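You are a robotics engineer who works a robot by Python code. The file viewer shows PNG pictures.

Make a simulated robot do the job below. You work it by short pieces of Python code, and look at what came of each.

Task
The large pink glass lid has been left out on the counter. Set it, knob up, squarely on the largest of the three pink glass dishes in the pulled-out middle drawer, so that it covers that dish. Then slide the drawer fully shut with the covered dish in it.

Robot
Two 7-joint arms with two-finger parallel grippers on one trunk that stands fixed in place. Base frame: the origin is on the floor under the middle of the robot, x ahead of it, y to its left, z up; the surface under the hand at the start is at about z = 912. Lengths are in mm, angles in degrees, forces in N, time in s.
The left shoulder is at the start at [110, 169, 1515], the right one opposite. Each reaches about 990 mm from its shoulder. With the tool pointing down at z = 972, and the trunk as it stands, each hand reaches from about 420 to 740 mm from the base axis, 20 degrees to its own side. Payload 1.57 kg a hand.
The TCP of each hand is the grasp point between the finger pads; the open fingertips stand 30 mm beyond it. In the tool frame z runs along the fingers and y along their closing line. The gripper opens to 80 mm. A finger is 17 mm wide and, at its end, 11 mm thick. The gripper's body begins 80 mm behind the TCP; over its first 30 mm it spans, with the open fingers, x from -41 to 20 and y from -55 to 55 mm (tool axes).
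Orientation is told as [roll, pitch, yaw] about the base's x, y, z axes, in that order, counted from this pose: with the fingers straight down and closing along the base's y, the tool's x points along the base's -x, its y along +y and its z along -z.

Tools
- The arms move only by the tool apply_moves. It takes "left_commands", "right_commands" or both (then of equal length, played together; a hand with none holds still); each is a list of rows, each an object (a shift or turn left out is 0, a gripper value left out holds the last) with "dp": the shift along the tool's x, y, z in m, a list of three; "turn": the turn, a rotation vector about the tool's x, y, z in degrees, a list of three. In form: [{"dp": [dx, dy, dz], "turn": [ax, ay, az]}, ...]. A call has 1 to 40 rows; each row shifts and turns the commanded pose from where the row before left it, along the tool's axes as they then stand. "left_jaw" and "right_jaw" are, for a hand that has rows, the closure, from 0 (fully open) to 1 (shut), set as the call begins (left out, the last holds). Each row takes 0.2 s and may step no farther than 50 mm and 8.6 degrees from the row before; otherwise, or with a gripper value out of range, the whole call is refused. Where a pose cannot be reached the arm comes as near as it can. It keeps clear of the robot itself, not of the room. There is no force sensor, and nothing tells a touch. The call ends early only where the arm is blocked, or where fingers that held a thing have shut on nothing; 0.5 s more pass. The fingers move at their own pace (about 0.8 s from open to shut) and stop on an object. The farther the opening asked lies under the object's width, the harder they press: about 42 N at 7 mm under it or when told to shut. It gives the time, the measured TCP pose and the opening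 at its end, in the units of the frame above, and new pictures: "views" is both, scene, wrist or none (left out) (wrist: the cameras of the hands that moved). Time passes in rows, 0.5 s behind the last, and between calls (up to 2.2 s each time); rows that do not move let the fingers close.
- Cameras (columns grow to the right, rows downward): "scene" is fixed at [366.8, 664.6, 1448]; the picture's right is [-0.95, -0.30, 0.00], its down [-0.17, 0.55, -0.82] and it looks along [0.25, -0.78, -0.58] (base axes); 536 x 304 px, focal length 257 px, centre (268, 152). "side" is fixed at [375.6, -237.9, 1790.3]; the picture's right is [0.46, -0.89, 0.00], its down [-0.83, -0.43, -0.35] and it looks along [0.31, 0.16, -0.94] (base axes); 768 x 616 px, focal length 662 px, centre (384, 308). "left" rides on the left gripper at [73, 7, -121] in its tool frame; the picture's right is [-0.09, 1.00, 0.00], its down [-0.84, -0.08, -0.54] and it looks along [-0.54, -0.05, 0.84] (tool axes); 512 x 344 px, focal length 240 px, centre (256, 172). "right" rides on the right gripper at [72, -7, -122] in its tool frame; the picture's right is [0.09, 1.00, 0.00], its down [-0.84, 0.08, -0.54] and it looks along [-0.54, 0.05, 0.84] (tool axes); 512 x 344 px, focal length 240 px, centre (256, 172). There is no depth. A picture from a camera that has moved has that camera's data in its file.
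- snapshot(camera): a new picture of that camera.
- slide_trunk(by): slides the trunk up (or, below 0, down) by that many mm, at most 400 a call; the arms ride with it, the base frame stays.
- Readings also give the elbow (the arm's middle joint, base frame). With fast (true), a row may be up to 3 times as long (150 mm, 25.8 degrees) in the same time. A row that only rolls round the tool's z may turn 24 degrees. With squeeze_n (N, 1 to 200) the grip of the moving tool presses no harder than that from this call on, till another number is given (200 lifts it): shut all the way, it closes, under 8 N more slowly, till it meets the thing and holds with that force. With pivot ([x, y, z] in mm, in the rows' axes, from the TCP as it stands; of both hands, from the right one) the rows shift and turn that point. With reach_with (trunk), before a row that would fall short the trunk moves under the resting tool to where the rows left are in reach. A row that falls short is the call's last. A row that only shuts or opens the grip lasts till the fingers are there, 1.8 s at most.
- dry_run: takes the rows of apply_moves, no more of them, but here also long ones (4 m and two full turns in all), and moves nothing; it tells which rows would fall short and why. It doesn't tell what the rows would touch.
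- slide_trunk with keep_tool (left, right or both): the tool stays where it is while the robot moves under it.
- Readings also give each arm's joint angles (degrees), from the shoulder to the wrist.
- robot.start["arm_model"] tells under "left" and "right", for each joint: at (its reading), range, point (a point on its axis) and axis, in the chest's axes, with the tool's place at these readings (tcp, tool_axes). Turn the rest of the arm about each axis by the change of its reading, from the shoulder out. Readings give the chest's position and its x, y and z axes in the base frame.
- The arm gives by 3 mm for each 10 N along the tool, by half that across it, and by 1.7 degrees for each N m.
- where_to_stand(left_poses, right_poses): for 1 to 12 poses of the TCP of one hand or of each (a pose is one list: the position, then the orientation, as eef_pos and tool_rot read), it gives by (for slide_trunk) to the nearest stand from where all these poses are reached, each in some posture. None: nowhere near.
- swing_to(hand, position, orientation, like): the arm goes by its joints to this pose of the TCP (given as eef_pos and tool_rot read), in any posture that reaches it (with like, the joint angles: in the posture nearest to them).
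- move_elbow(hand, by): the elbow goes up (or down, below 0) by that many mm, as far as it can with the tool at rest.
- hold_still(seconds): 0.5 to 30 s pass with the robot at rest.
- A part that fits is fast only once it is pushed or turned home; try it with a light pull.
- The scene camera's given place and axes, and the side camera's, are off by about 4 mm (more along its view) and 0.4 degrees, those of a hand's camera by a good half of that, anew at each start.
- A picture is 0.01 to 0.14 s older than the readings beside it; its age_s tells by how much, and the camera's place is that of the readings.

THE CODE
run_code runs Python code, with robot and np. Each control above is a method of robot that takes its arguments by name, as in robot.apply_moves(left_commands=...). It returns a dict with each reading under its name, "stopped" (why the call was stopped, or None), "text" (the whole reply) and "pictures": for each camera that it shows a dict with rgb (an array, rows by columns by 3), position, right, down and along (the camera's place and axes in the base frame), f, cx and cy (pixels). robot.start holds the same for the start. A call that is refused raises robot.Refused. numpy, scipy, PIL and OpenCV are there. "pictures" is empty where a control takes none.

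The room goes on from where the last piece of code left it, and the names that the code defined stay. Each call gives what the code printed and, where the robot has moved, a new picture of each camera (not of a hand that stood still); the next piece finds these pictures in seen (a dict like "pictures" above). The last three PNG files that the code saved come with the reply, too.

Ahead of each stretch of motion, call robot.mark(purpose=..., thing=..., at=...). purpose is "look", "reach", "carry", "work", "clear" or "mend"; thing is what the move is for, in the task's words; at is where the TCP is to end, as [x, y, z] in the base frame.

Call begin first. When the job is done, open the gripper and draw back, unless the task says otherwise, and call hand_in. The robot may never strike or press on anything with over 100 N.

Request:
begin()

```text
The code runs in /workdir/runs/start0.
time: 0.0
left_eef_pos: [684.5, 196.4, 1154.2]
left_tool_rot: [0.0, 0.0, 0.1]
left_width: 80.1
left_joint angles: [43.2, 35.8, -27.1, -1.0, 14.2, -32.1, 11.4]
left_elbow: [490.7, 235.3, 1434.1]
right_eef_pos: [607.2, -374.0, 1246.7]
right_tool_rot: [0.0, 0.0, 0.0]
right_width: 79.9
right_joint angles: [73.7, 36.4, -31.7, 5.4, 19.7, -39.6, -1.7]
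right_elbow: [413.5, -365.5, 1461.6]
trunk travel left (down, up): [-829.0, 61.0]
chest position: [4.3, -1.6, 1429.2]
chest axes: [[1.0, 0.0002, -0.0032], [-0.0002, 1.0, 0.0005], [0.0032, -0.0005, 1.0]]
at 0 s; pictures: scene, right, left, side
```

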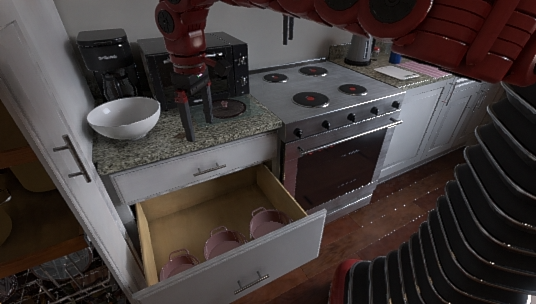

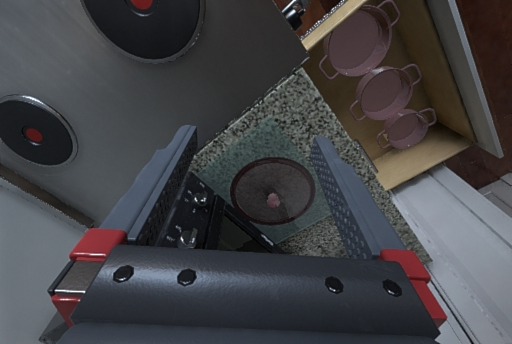

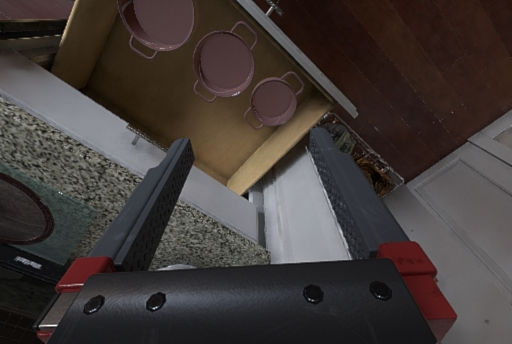

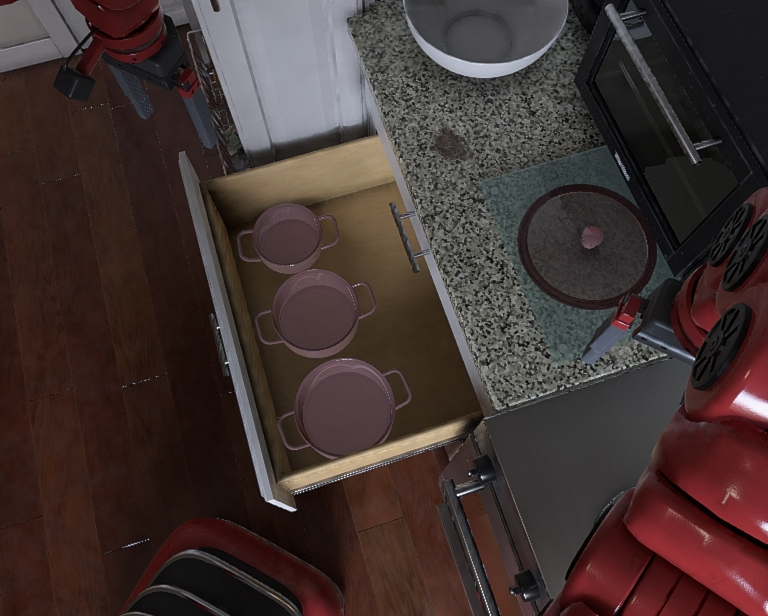

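```python
import numpy as np, cv2, json
from PIL import Image
S=robot.start
print(S.keys())
P=S['pictures']
for k,v in P.items():
    print(k,{a:(b if a!='rgb' else b.shape) for a,b in v.items()})
print(S['arm_model'])
def up(pic,name,box=None,s=3):
    im=pic['rgb'] if isinstance(pic,dict) else pic
    if box: im=im[box[1]:box[3],box[0]:box[2]]
    im=cv2.resize(im,None,fx=s,fy=s,interpolation=cv2.INTER_CUBIC)
    Image.fromarray(im).save(name)
up(P['scene'],'a.png',None,3)
up(P['right'],'b.png',None,3)
up(P['left'],'c.png',None,3)
```

```text
dict_keys(['stopped', 'text', 'time', 'left_eef_pos', 'left_tool_rot', 'left_width', 'left_joint angles', 'left_elbow', 'right_eef_pos', 'right_tool_rot', 'right_width', 'right_joint angles', 'right_elbow', 'trunk travel left (down, up)', 'chest position', 'chest axes', 'pictures', 'arm_model'])
scene {'position': array([ 366.8,  664.6, 1448. ]), 'right': array([-0.9537, -0.3007,  0.    ]), 'down': array([-0.1736,  0.5505, -0.8166]), 'along': array([ 0.2456, -0.7788, -0.5772]), 'f': 257.2, 'cx': 268.0, 'cy': 152.0, 'age_s': 0.081, 'rgb': (304, 536, 3)}
right {'position': array([ 533.8, -378.3, 1369.6]), 'right': array([-9.310e-02,  9.956e-01,  8.000e-04]), 'down': array([0.8379, 0.0779, 0.5403]), 'along': array([ 0.5379,  0.051 , -0.8415]), 'f': 240.5, 'cx': 256.0, 'cy': 172.0, 'age_s': 0.107, 'rgb': (344, 512, 3)}
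left {'position': array([ 612.6,  201.6, 1276.4]), 'right': array([ 9.060e-02,  9.959e-01, -2.000e-04]), 'down': array([ 0.8375, -0.076 ,  0.5412]), 'along': array([ 0.539 , -0.0493, -0.8409]), 'f': 240.5, 'cx': 256.0, 'cy': 172.0, 'age_s': 0.088, 'rgb': (344, 512, 3)}
side {'position': array([ 375.6, -237.9, 1790.3]), 'right': array([ 0.4578, -0.8891,  0.    ]), 'down': array([-0.8343, -0.4296, -0.3455]), 'along': array([ 0.3071,  0.1582, -0.9384]), 'f': 661.5, 'cx': 384.0, 'cy': 308.0, 'age_s': 0.096, 'rgb': (616, 768, 3)}
{'left': {'at': [43.2, 35.84, -27.1, -0.95, 14.21, -32.11, 11.42], 'range': [[-141.0, 141.0], [-24.0, 37.0], [-36.0, 36.0], [-17.0, 37.0], [-164.0, 164.0], [-39.0, 39.0], [-172.0, 172.0]], 'point': [[105.1, 170.1, 85.8], [170.0, 230.5, -63.8], [263.5, 282.4, -30.7], [486.1, 235.4, 5.1], [542.2, 224.2, 11.7], [676.5, 197.3, -55.3], [676.9, 197.3, -115.3]], 'axis': [[-0.0032, 0.0005, 1.0], [2.0534, -2.1871, 0.0077], [-0.445, -0.4111, 1.906], [-0.6505, -3.824, -0.9767], [-0.9739, 0.1952, -0.1156], [-0.5894, -2.9415, -0.0012], [-0.0053, 0.0007, 1.0]], 'slides': [False, False, False, False, False, False, False], 'tcp': [677.7, 197.2, -270.3], 'tool_axes': [[-1.0, -0.0015, -0.0053], [-0.0015, 1.0, -0.0007], [0.0053, -0.0007, -1.0]]}, 'right': {'at': [73.68, 36.41, -31.74, 5.38, 19.7, -39.59, -1.72], 'range': [[-141.0, 141.0], [-24.0, 37.0], [-36.0, 36.0], [-17.0, 37.0], [-164.0, 164.0], [-39.0, 39.0], [-172.0, 172.0]], 'point': [[105.1, -168.7, 86.0], [130.6, -254.3, -62.2], [187.9, -342.3, -26.9], [406.3, -366.8, 37.6], [456.6, -368.3, 65.5], [597.8, -372.6, 37.4], [598.1, -372.6, -22.6]], 'axis': [[0.0032, -0.0005, -1.0], [-2.8791, -0.8432, -0.0089], [0.1914, -0.6335, -1.8874], [-0.7679, -3.7444, 1.1789], [0.8736, -0.0261, 0.486], [-0.0899, -2.9987, 0.0004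], [0.0056, -0.0003, -1.0]], 'slides': [False, False, False, False, False, False, False], 'tcp': [599.0, -372.6, -177.6], 'tool_axes': [[-1.0, -0.0001, -0.0056], [-0.0001, 1.0, -0.0003], [0.0056, -0.0003, -1.0]]}}
at 0 s; pictures: a.png, b.png, c.png
```

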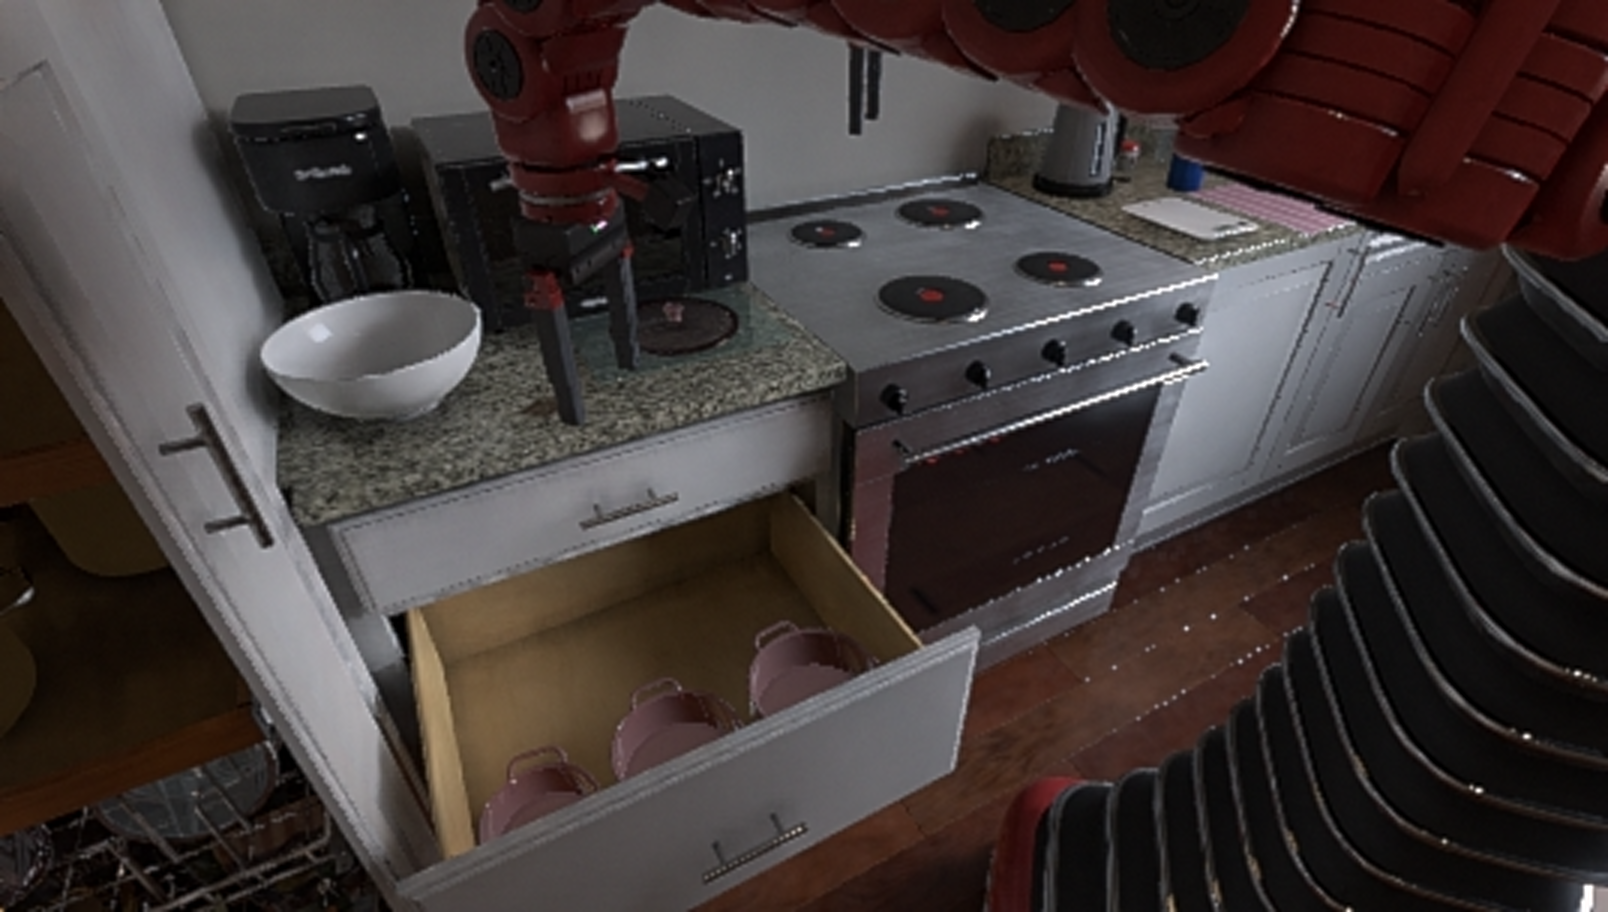

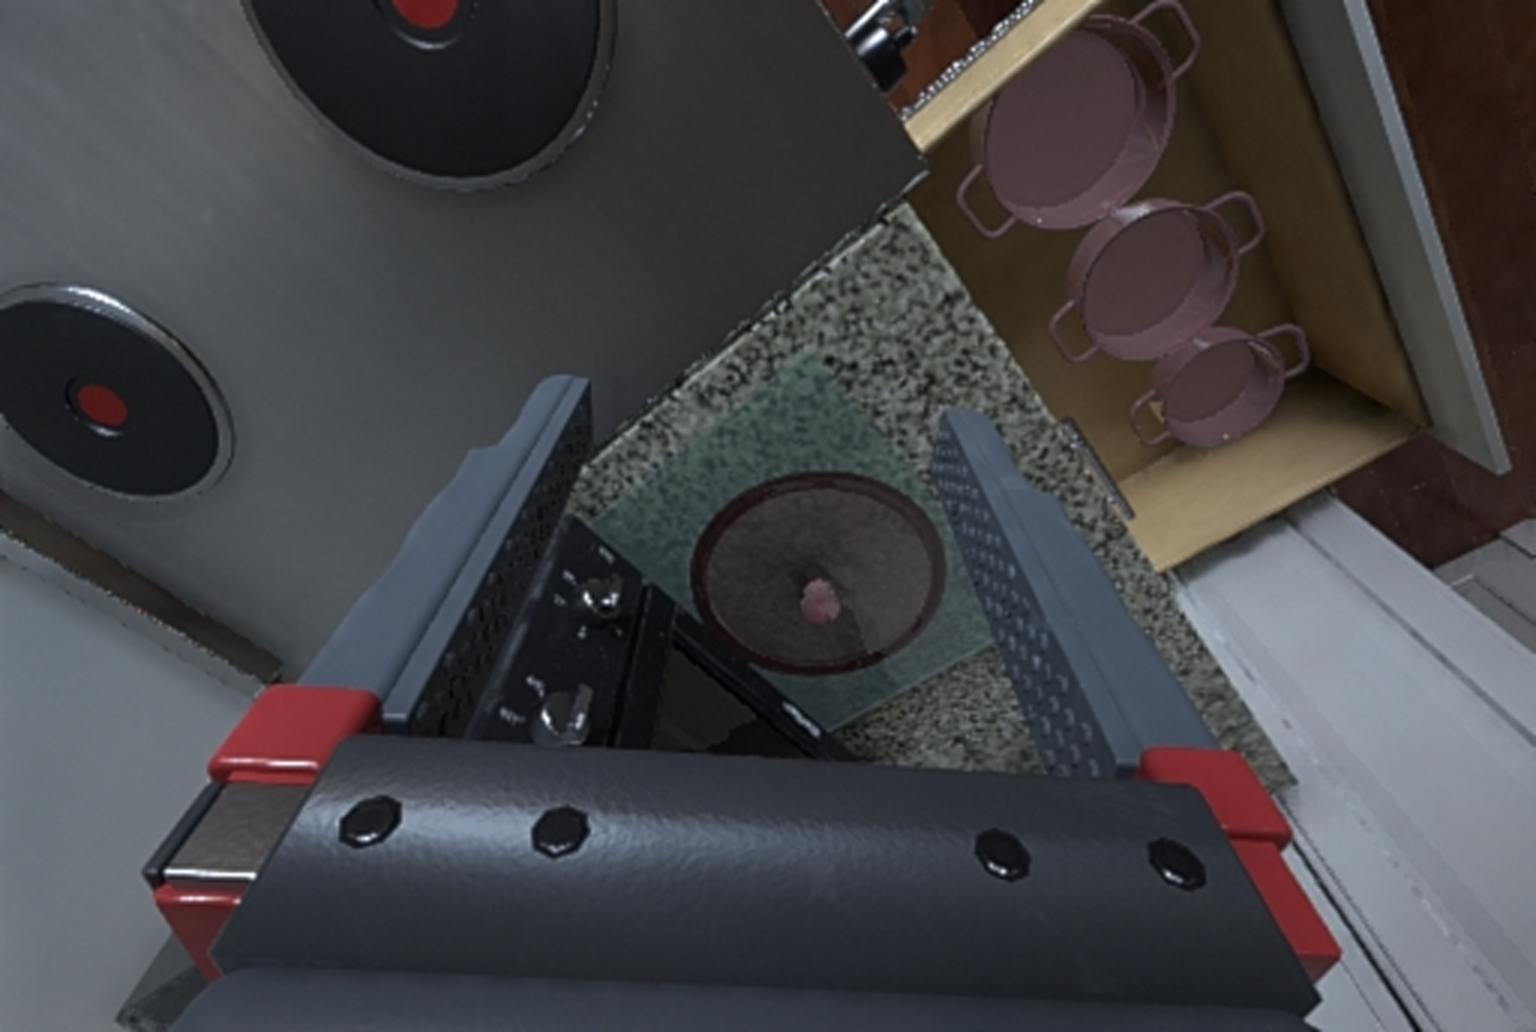

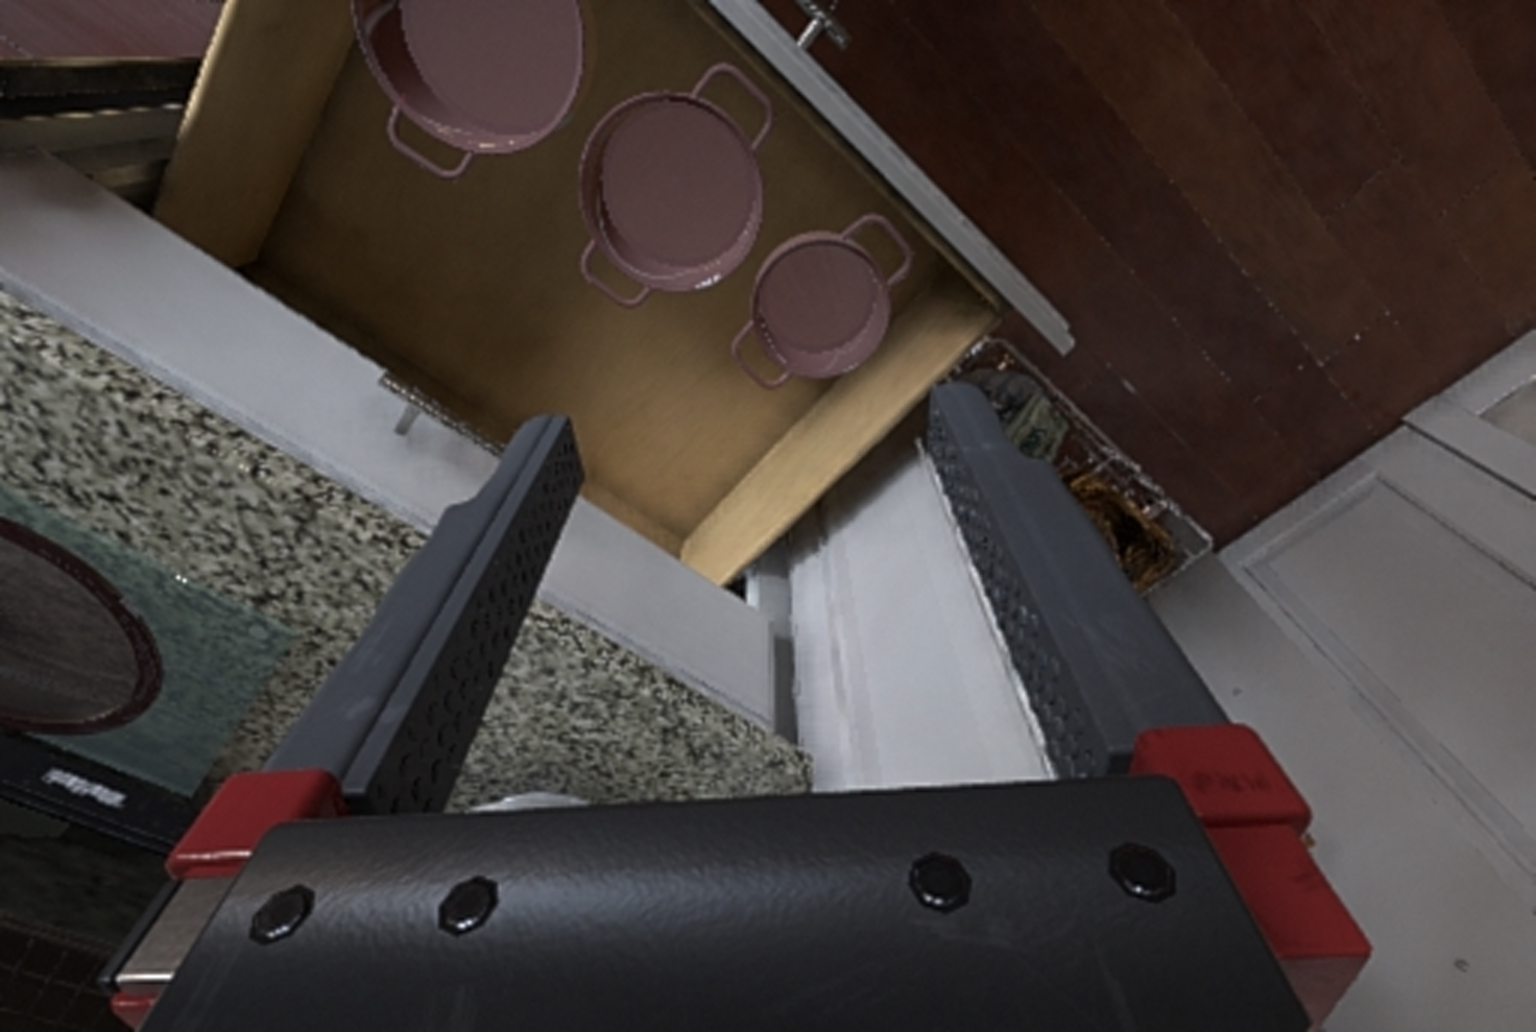

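```python
def avg(cam,n=6):
    L=[robot.snapshot(camera=cam) for i in range(n)]
    p=dict(L[0]['pictures'][cam])
    p['rgb']=np.clip(np.mean([l['pictures'][cam]['rgb'].astype(float) for l in L],0)+.5,0,255).astype(np.uint8)
    return p
A0={c:avg(c) for c in ['scene','side','left','right']}
def ray(p,u,v):
    d=p['along']+p['right']*(u-p['cx'])/p['f']+p['down']*(v-p['cy'])/p['f']
    return p['position'],d/np.linalg.norm(d)
def onz(p,u,v,z):
    o,d=ray(p,u,v); return o+d*(z-o[2])/d[2]
def proj(p,X):
    X=np.asarray(X,float)-p['position']
    z=X@p['along']
    return np.stack([p['cx']+p['f']*(X@p['right'])/z,p['cy']+p['f']*(X@p['down'])/z],-1)
def tri(obs):
    A=np.zeros((3,3));b=np.zeros(3)
    for p,u,v in obs:
        o,d=ray(p,u,v);M=np.eye(3)-np.outer(d,d);A+=M;b+=M@o
    X=np.linalg.solve(A,b)
    return X,[np.round(proj(p,X)-[u,v],1) for p,u,v in obs]
def zoom(p,name,box,s=6,gam=0.7,pts=None,curves=None,grid=10):
    im=p['rgb'][box[1]:box[3],box[0]:box[2]].astype(float)/255
    im=(np.clip(im**gam,0,1)*255).astype(np.uint8)
    im=np.ascontiguousarray(cv2.resize(im,None,fx=s,fy=s,interpolation=cv2.INTER_CUBIC))
    if grid:
        for u in range((box[0]//grid+1)*grid,box[2],grid):
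            x=int((u-box[0])*s);cv2.line(im,(x,0),(x,8),(255,255,0),1);cv2.putText(im,str(u),(x-12,20),0,0.38,(255,255,0),1)
        for v in range((box[1]//grid+1)*grid,box[3],grid):
            y=int((v-box[1])*s);cv2.line(im,(0,y),(8,y),(255,255,0),1);cv2.putText(im,str(v),(10,y+4),0,0.38,(255,255,0),1)
    cols=[(0,255,0),(0,255,255),(255,255,0),(255,0,0),(80,120,255)]
    for i,c in enumerate(curves or []):
        q=(proj(p,c)-box[:2])*s
        for a in q.reshape(-1,2): 
            if abs(a).max()<1e4: cv2.circle(im,(int(a[0]),int(a[1])),1,cols[i%5],-1)
    Image.fromarray(im).save(name)
zoom(A0['side'],'a.png',(490,150,700,330),6)
zoom(A0['side'],'b.png',(240,330,450,520),6)
zoom(A0['scene'],'c.png',(190,80,270,130),16,grid=5)
```

```text
at 0 s; pictures: a.png, b.png, c.png
```

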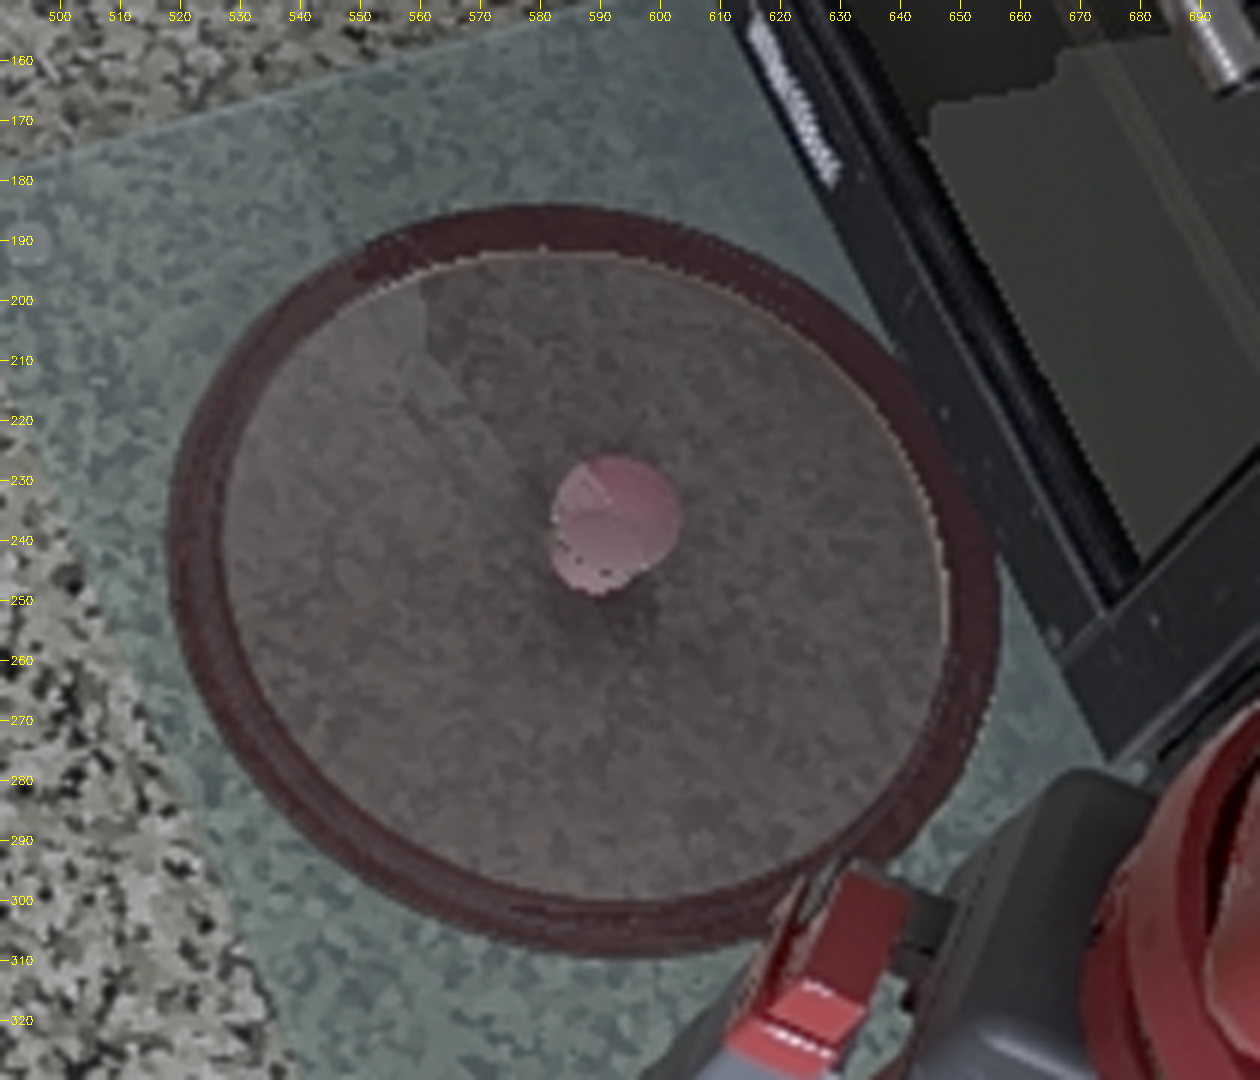

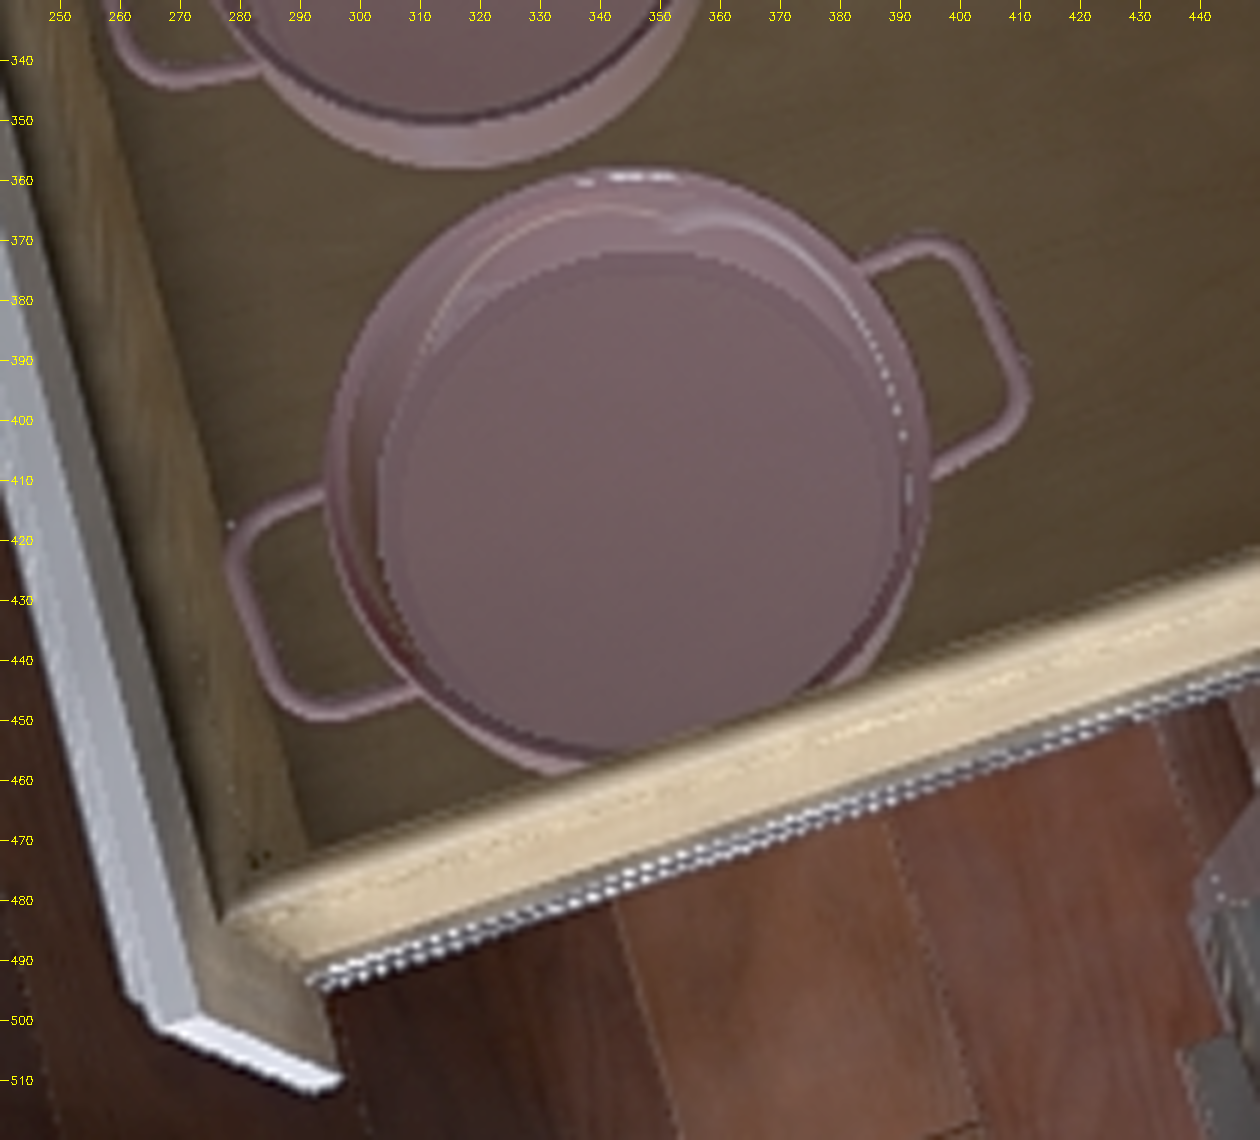

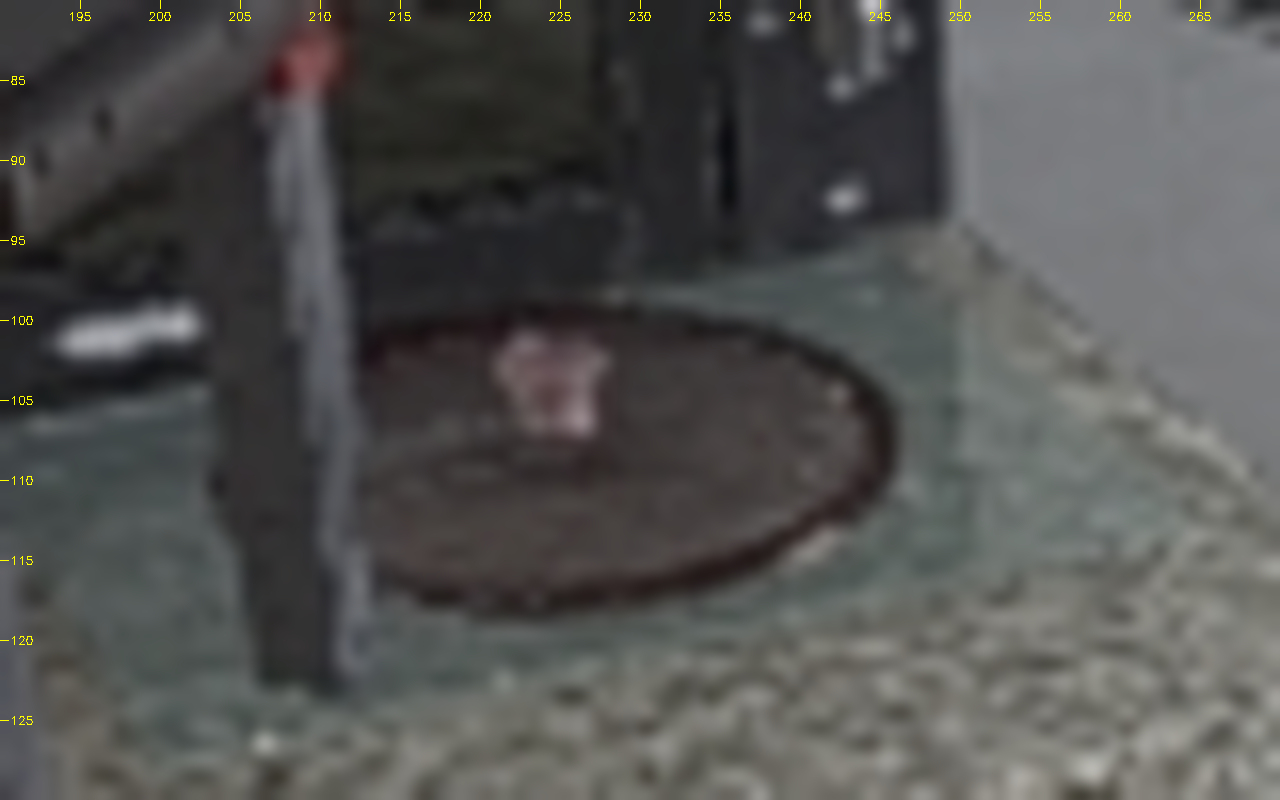

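```python
zoom(A0['right'],'a.png',(215,140,335,240),10)
zoom(A0['right'],'b.png',(300,0,420,100),10)
zoom(A0['left'],'c.png',(100,0,220,80),10)
```

```text
at 0 s; pictures: a.png, b.png, c.png
```

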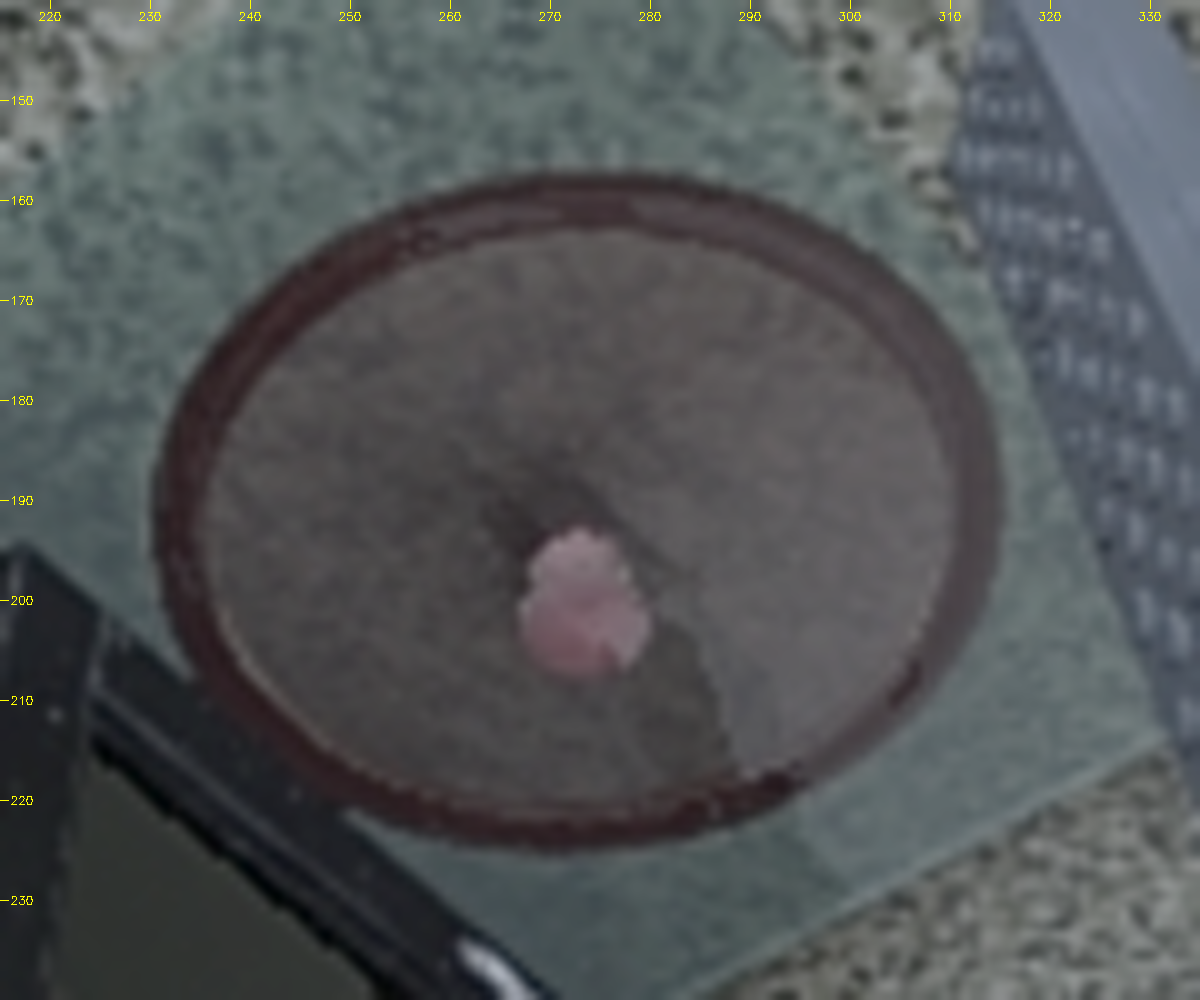

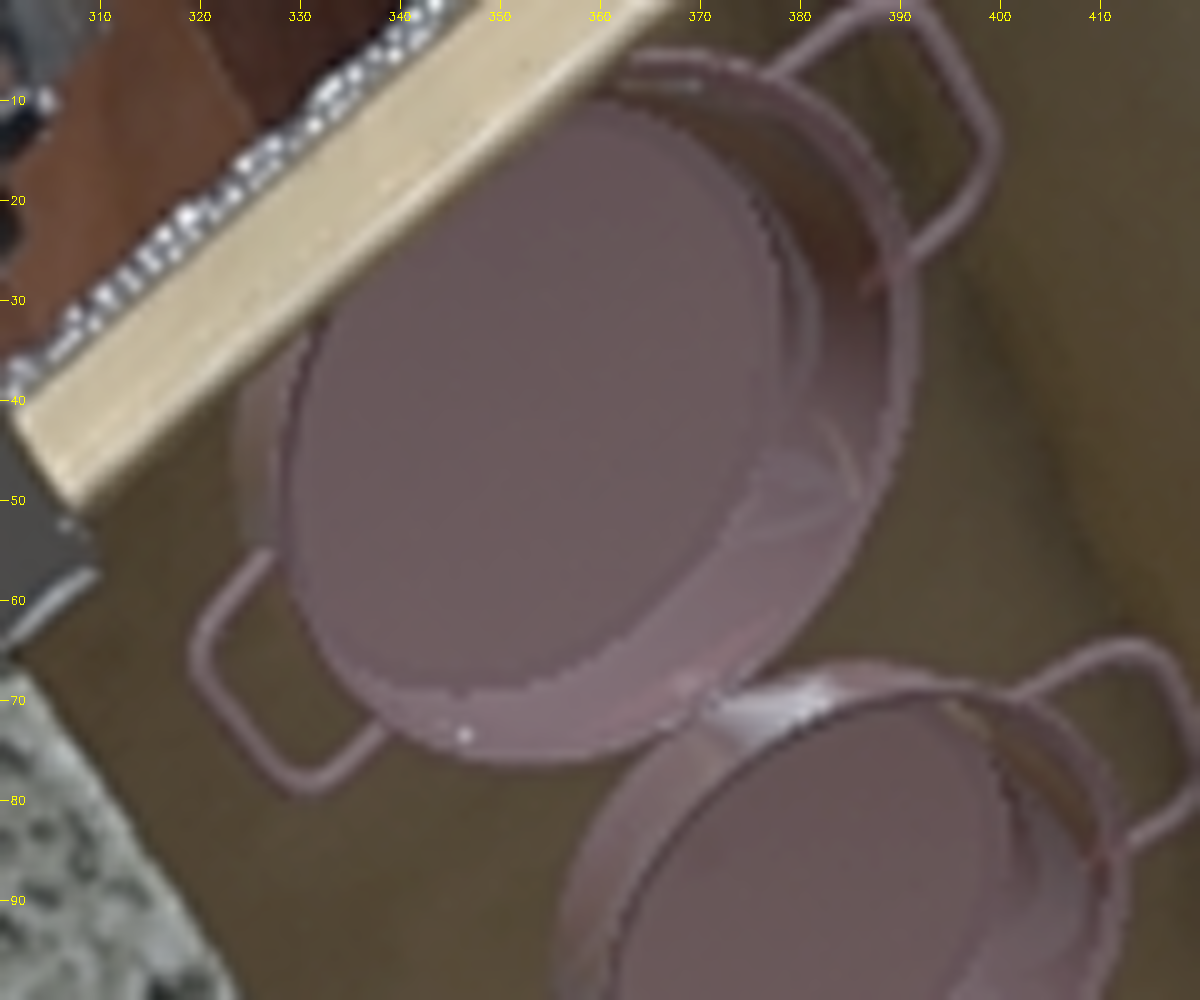

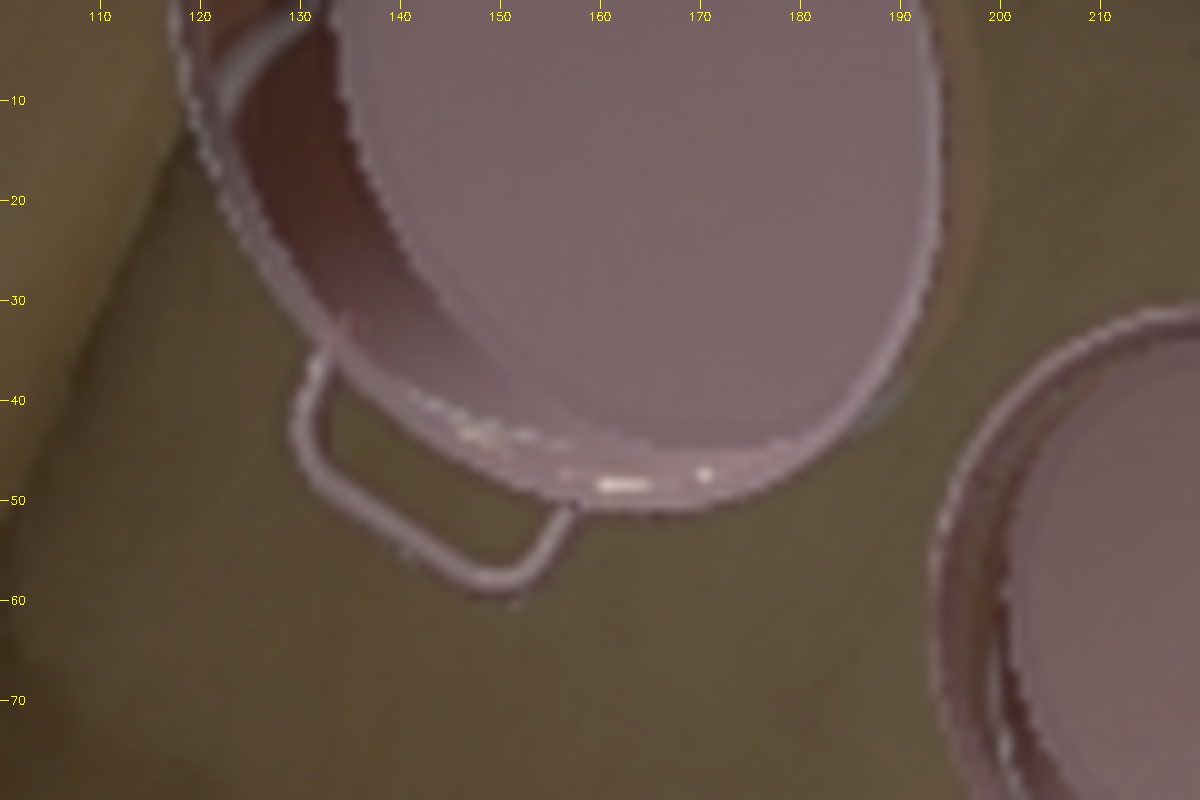

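```python
from scipy.optimize import least_squares
def circ(c,r,n=120):
    t=np.linspace(0,2*np.pi,n,endpoint=False)
    return np.stack([c[0]+r*np.cos(t),c[1]+r*np.sin(t),np.full(n,c[2])],1)
def zp(pts,box,s): return np.array(pts,float)/s+box[:2]
def cres(p,pts,x):
    q=proj(p,circ(x[:3],x[3],3000))
    c=q.mean(0)
    d=np.linalg.norm(pts[:,None]-q[None],axis=2);i=d.argmin(1)
    tg=q[(i+1)%3000]-q[i-1];n=np.stack([tg[:,1],-tg[:,0]],1);n/=np.linalg.norm(n,axis=1)[:,None]
    n*=np.sign(((q[i]-c)*n).sum(1))[:,None]
    return ((pts-q[i])*n).sum(1)
def fitc(obs,x0):
    r=least_squares(lambda x:np.concatenate([cres(p,q,x) for p,q in obs]),x0,diff_step=1e-4)
    return np.round(r.x,1),np.round(r.fun,1)
lid_side=zp([(545,203),(400,231),(280,311),(195,420),(166,540),(200,685),(300,830),(450,925),(620,958),(760,940),(930,820),(985,715),(1001,610),(830,322),(700,236)],(490,150),6)
lid_right=zp([(590,172),(400,207),(270,290),(180,400),(151,520),(175,645),(420,838),(560,854),(750,820),(900,720),(975,620),(1004,500),(970,365),(870,255),(730,188)],(215,140),10)
lid_scene=zp([(600,302),(420,325),(780,335),(870,385),(898,445),(860,515),(740,582),(530,615),(420,605)],(190,80),16)
print(fitc([(A0['side'],lid_side),(A0['right'],lid_right),(A0['scene'],lid_scene)],[860,-320,920,90]))
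print(fitc([(A0['side'],lid_side),(A0['right'],lid_right)],[860,-320,920,90]))
d_side=zp([(640,167),(500,200),(400,285),(340,400),(324,500),(350,600),(420,690),(520,745),(760,200),(860,280),(915,380),(932,480),(915,570),(860,660)],(240,330),6)
d_right=zp([(680,48),(800,85),(880,180),(918,310),(900,460),(840,590),(760,675),(650,742),(530,765),(420,750),(330,670),(285,560),(280,450),(305,345)],(300,0),10)
d_left=zp([(168,20),(190,140),(250,265),(380,410),(480,475),(640,512),(760,492),(860,420),(925,300),(945,150),(930,20)],(100,0),10)
print(fitc([(A0['side'],d_side),(A0['right'],d_right),(A0['left'],d_left)],[580,-50,570,90]))
print(fitc([(A0['side'],d_side),(A0['right'],d_right)],[580,-50,570,90]))
print(fitc([(A0['left'],d_left),(A0['right'],d_right)],[580,-50,570,90]))
print(fitc([(A0['side'],d_side),(A0['left'],d_left)],[580,-50,570,90]))
print('knob',tri([(A0['side'],490+618/6,150+516/6),(A0['right'],215+58.5,140+62.5),(A0['scene'],190+552/16,80+362/16)]))
zoom(A0['side'],'a.png',(160,100,560,540),3,grid=20)
zoom(A0['scene'],'b.png',(90,120,350,304),5)
zoom(A0['side'],'c.png',(520,0,768,320),4,grid=20)
```

```text
(array([ 876. , -308. ,  928.9,   98.8]), array([ 1.6,  0.6, -1. , -0.3,  0.2, -0.7, -0.4, -0.3, -0.5,  0. , -0.3,
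        0. ,  0.7, -1.3,  0.8,  1. ,  0.9,  0.1,  0. , -0.4, -0.4, -0.3,
       -0.6, -0.4, -0.7, -0.3,  0.2,  0.8,  1. ,  1.2,  0.8,  0.9, -0.1,
       -0.7, -1.4, -1. , -0.4, -0.2, -0.3]))
(array([ 877.5, -308.1,  926.4,   99.2]), array([ 1.5,  0.5, -1.2, -0.5, -0. , -0.9, -0.5, -0.4, -0.5,  0.1, -0.2,
        0.1,  0.8, -1.3,  0.8,  0.8,  0.7, -0.1, -0.2, -0.6, -0.4, -0.1,
       -0.3, -0.1, -0.5, -0. ,  0.4,  0.9,  1. ,  1.1]))
(array([572.5, -52.2, 530.9,  97. ]), array([ 0.9,  0.6, -0.4, -0.4,  0.6,  0.5, -0.4, -1.4, -0.2, -0.8, -0.8,
       -0.1,  0.1, -0.3,  1.1,  0.6, -0.6, -0.6, -0.5, -0. , -0.3, -0.4,
       -0.7,  0.2, -0.1, -0. ,  0.2,  0.3,  0.3,  0.8,  0.7,  0.1,  0. ,
       -0.2,  0.3,  0.5,  0.3,  0.1,  0.3]))
(array([572.6, -51.6, 528.7,  97. ]), array([ 1. ,  0.6, -0.4, -0.5,  0.5,  0.4, -0.4, -1.4,  0. , -0.6, -0.5,
        0.2,  0.4, -0.1,  1.3,  0.8, -0.4, -0.4, -0.3,  0.1, -0.1, -0.3,
       -0.6,  0.2, -0. , -0. ,  0.2,  0.3]))
(array([571.8, -52.8, 529.3,  97.8]), array([-0. ,  0.6,  0.5,  0. ,  0. , -0.2,  0.3,  0.5,  0.3,  0. ,  0.1,
        0.6,  0.2, -0.7, -0.5, -0.3,  0.2, -0. , -0.2, -0.6,  0.1, -0.4,
       -0.5, -0.4, -0.3]))
(array([572.7, -51.8, 532.7,  96.8]), array([ 0.5,  0.2, -0.7, -0.7,  0.5,  0.5, -0.1, -1.1, -0.4, -0.9, -0.7,
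        0.1,  0.5,  0.1,  0.2,  0.7,  0.5, -0. , -0.1, -0.3,  0.3,  0.5,
        0.4,  0.2,  0.4]))
knob (array([ 877.8275456 , -307.32170204,  956.45317488]), [array([-0.6, -0.2]), array([-0.3,  1.1]), array([0.5, 0.3])])
at 0 s; pictures: a.png, b.png, c.png
```

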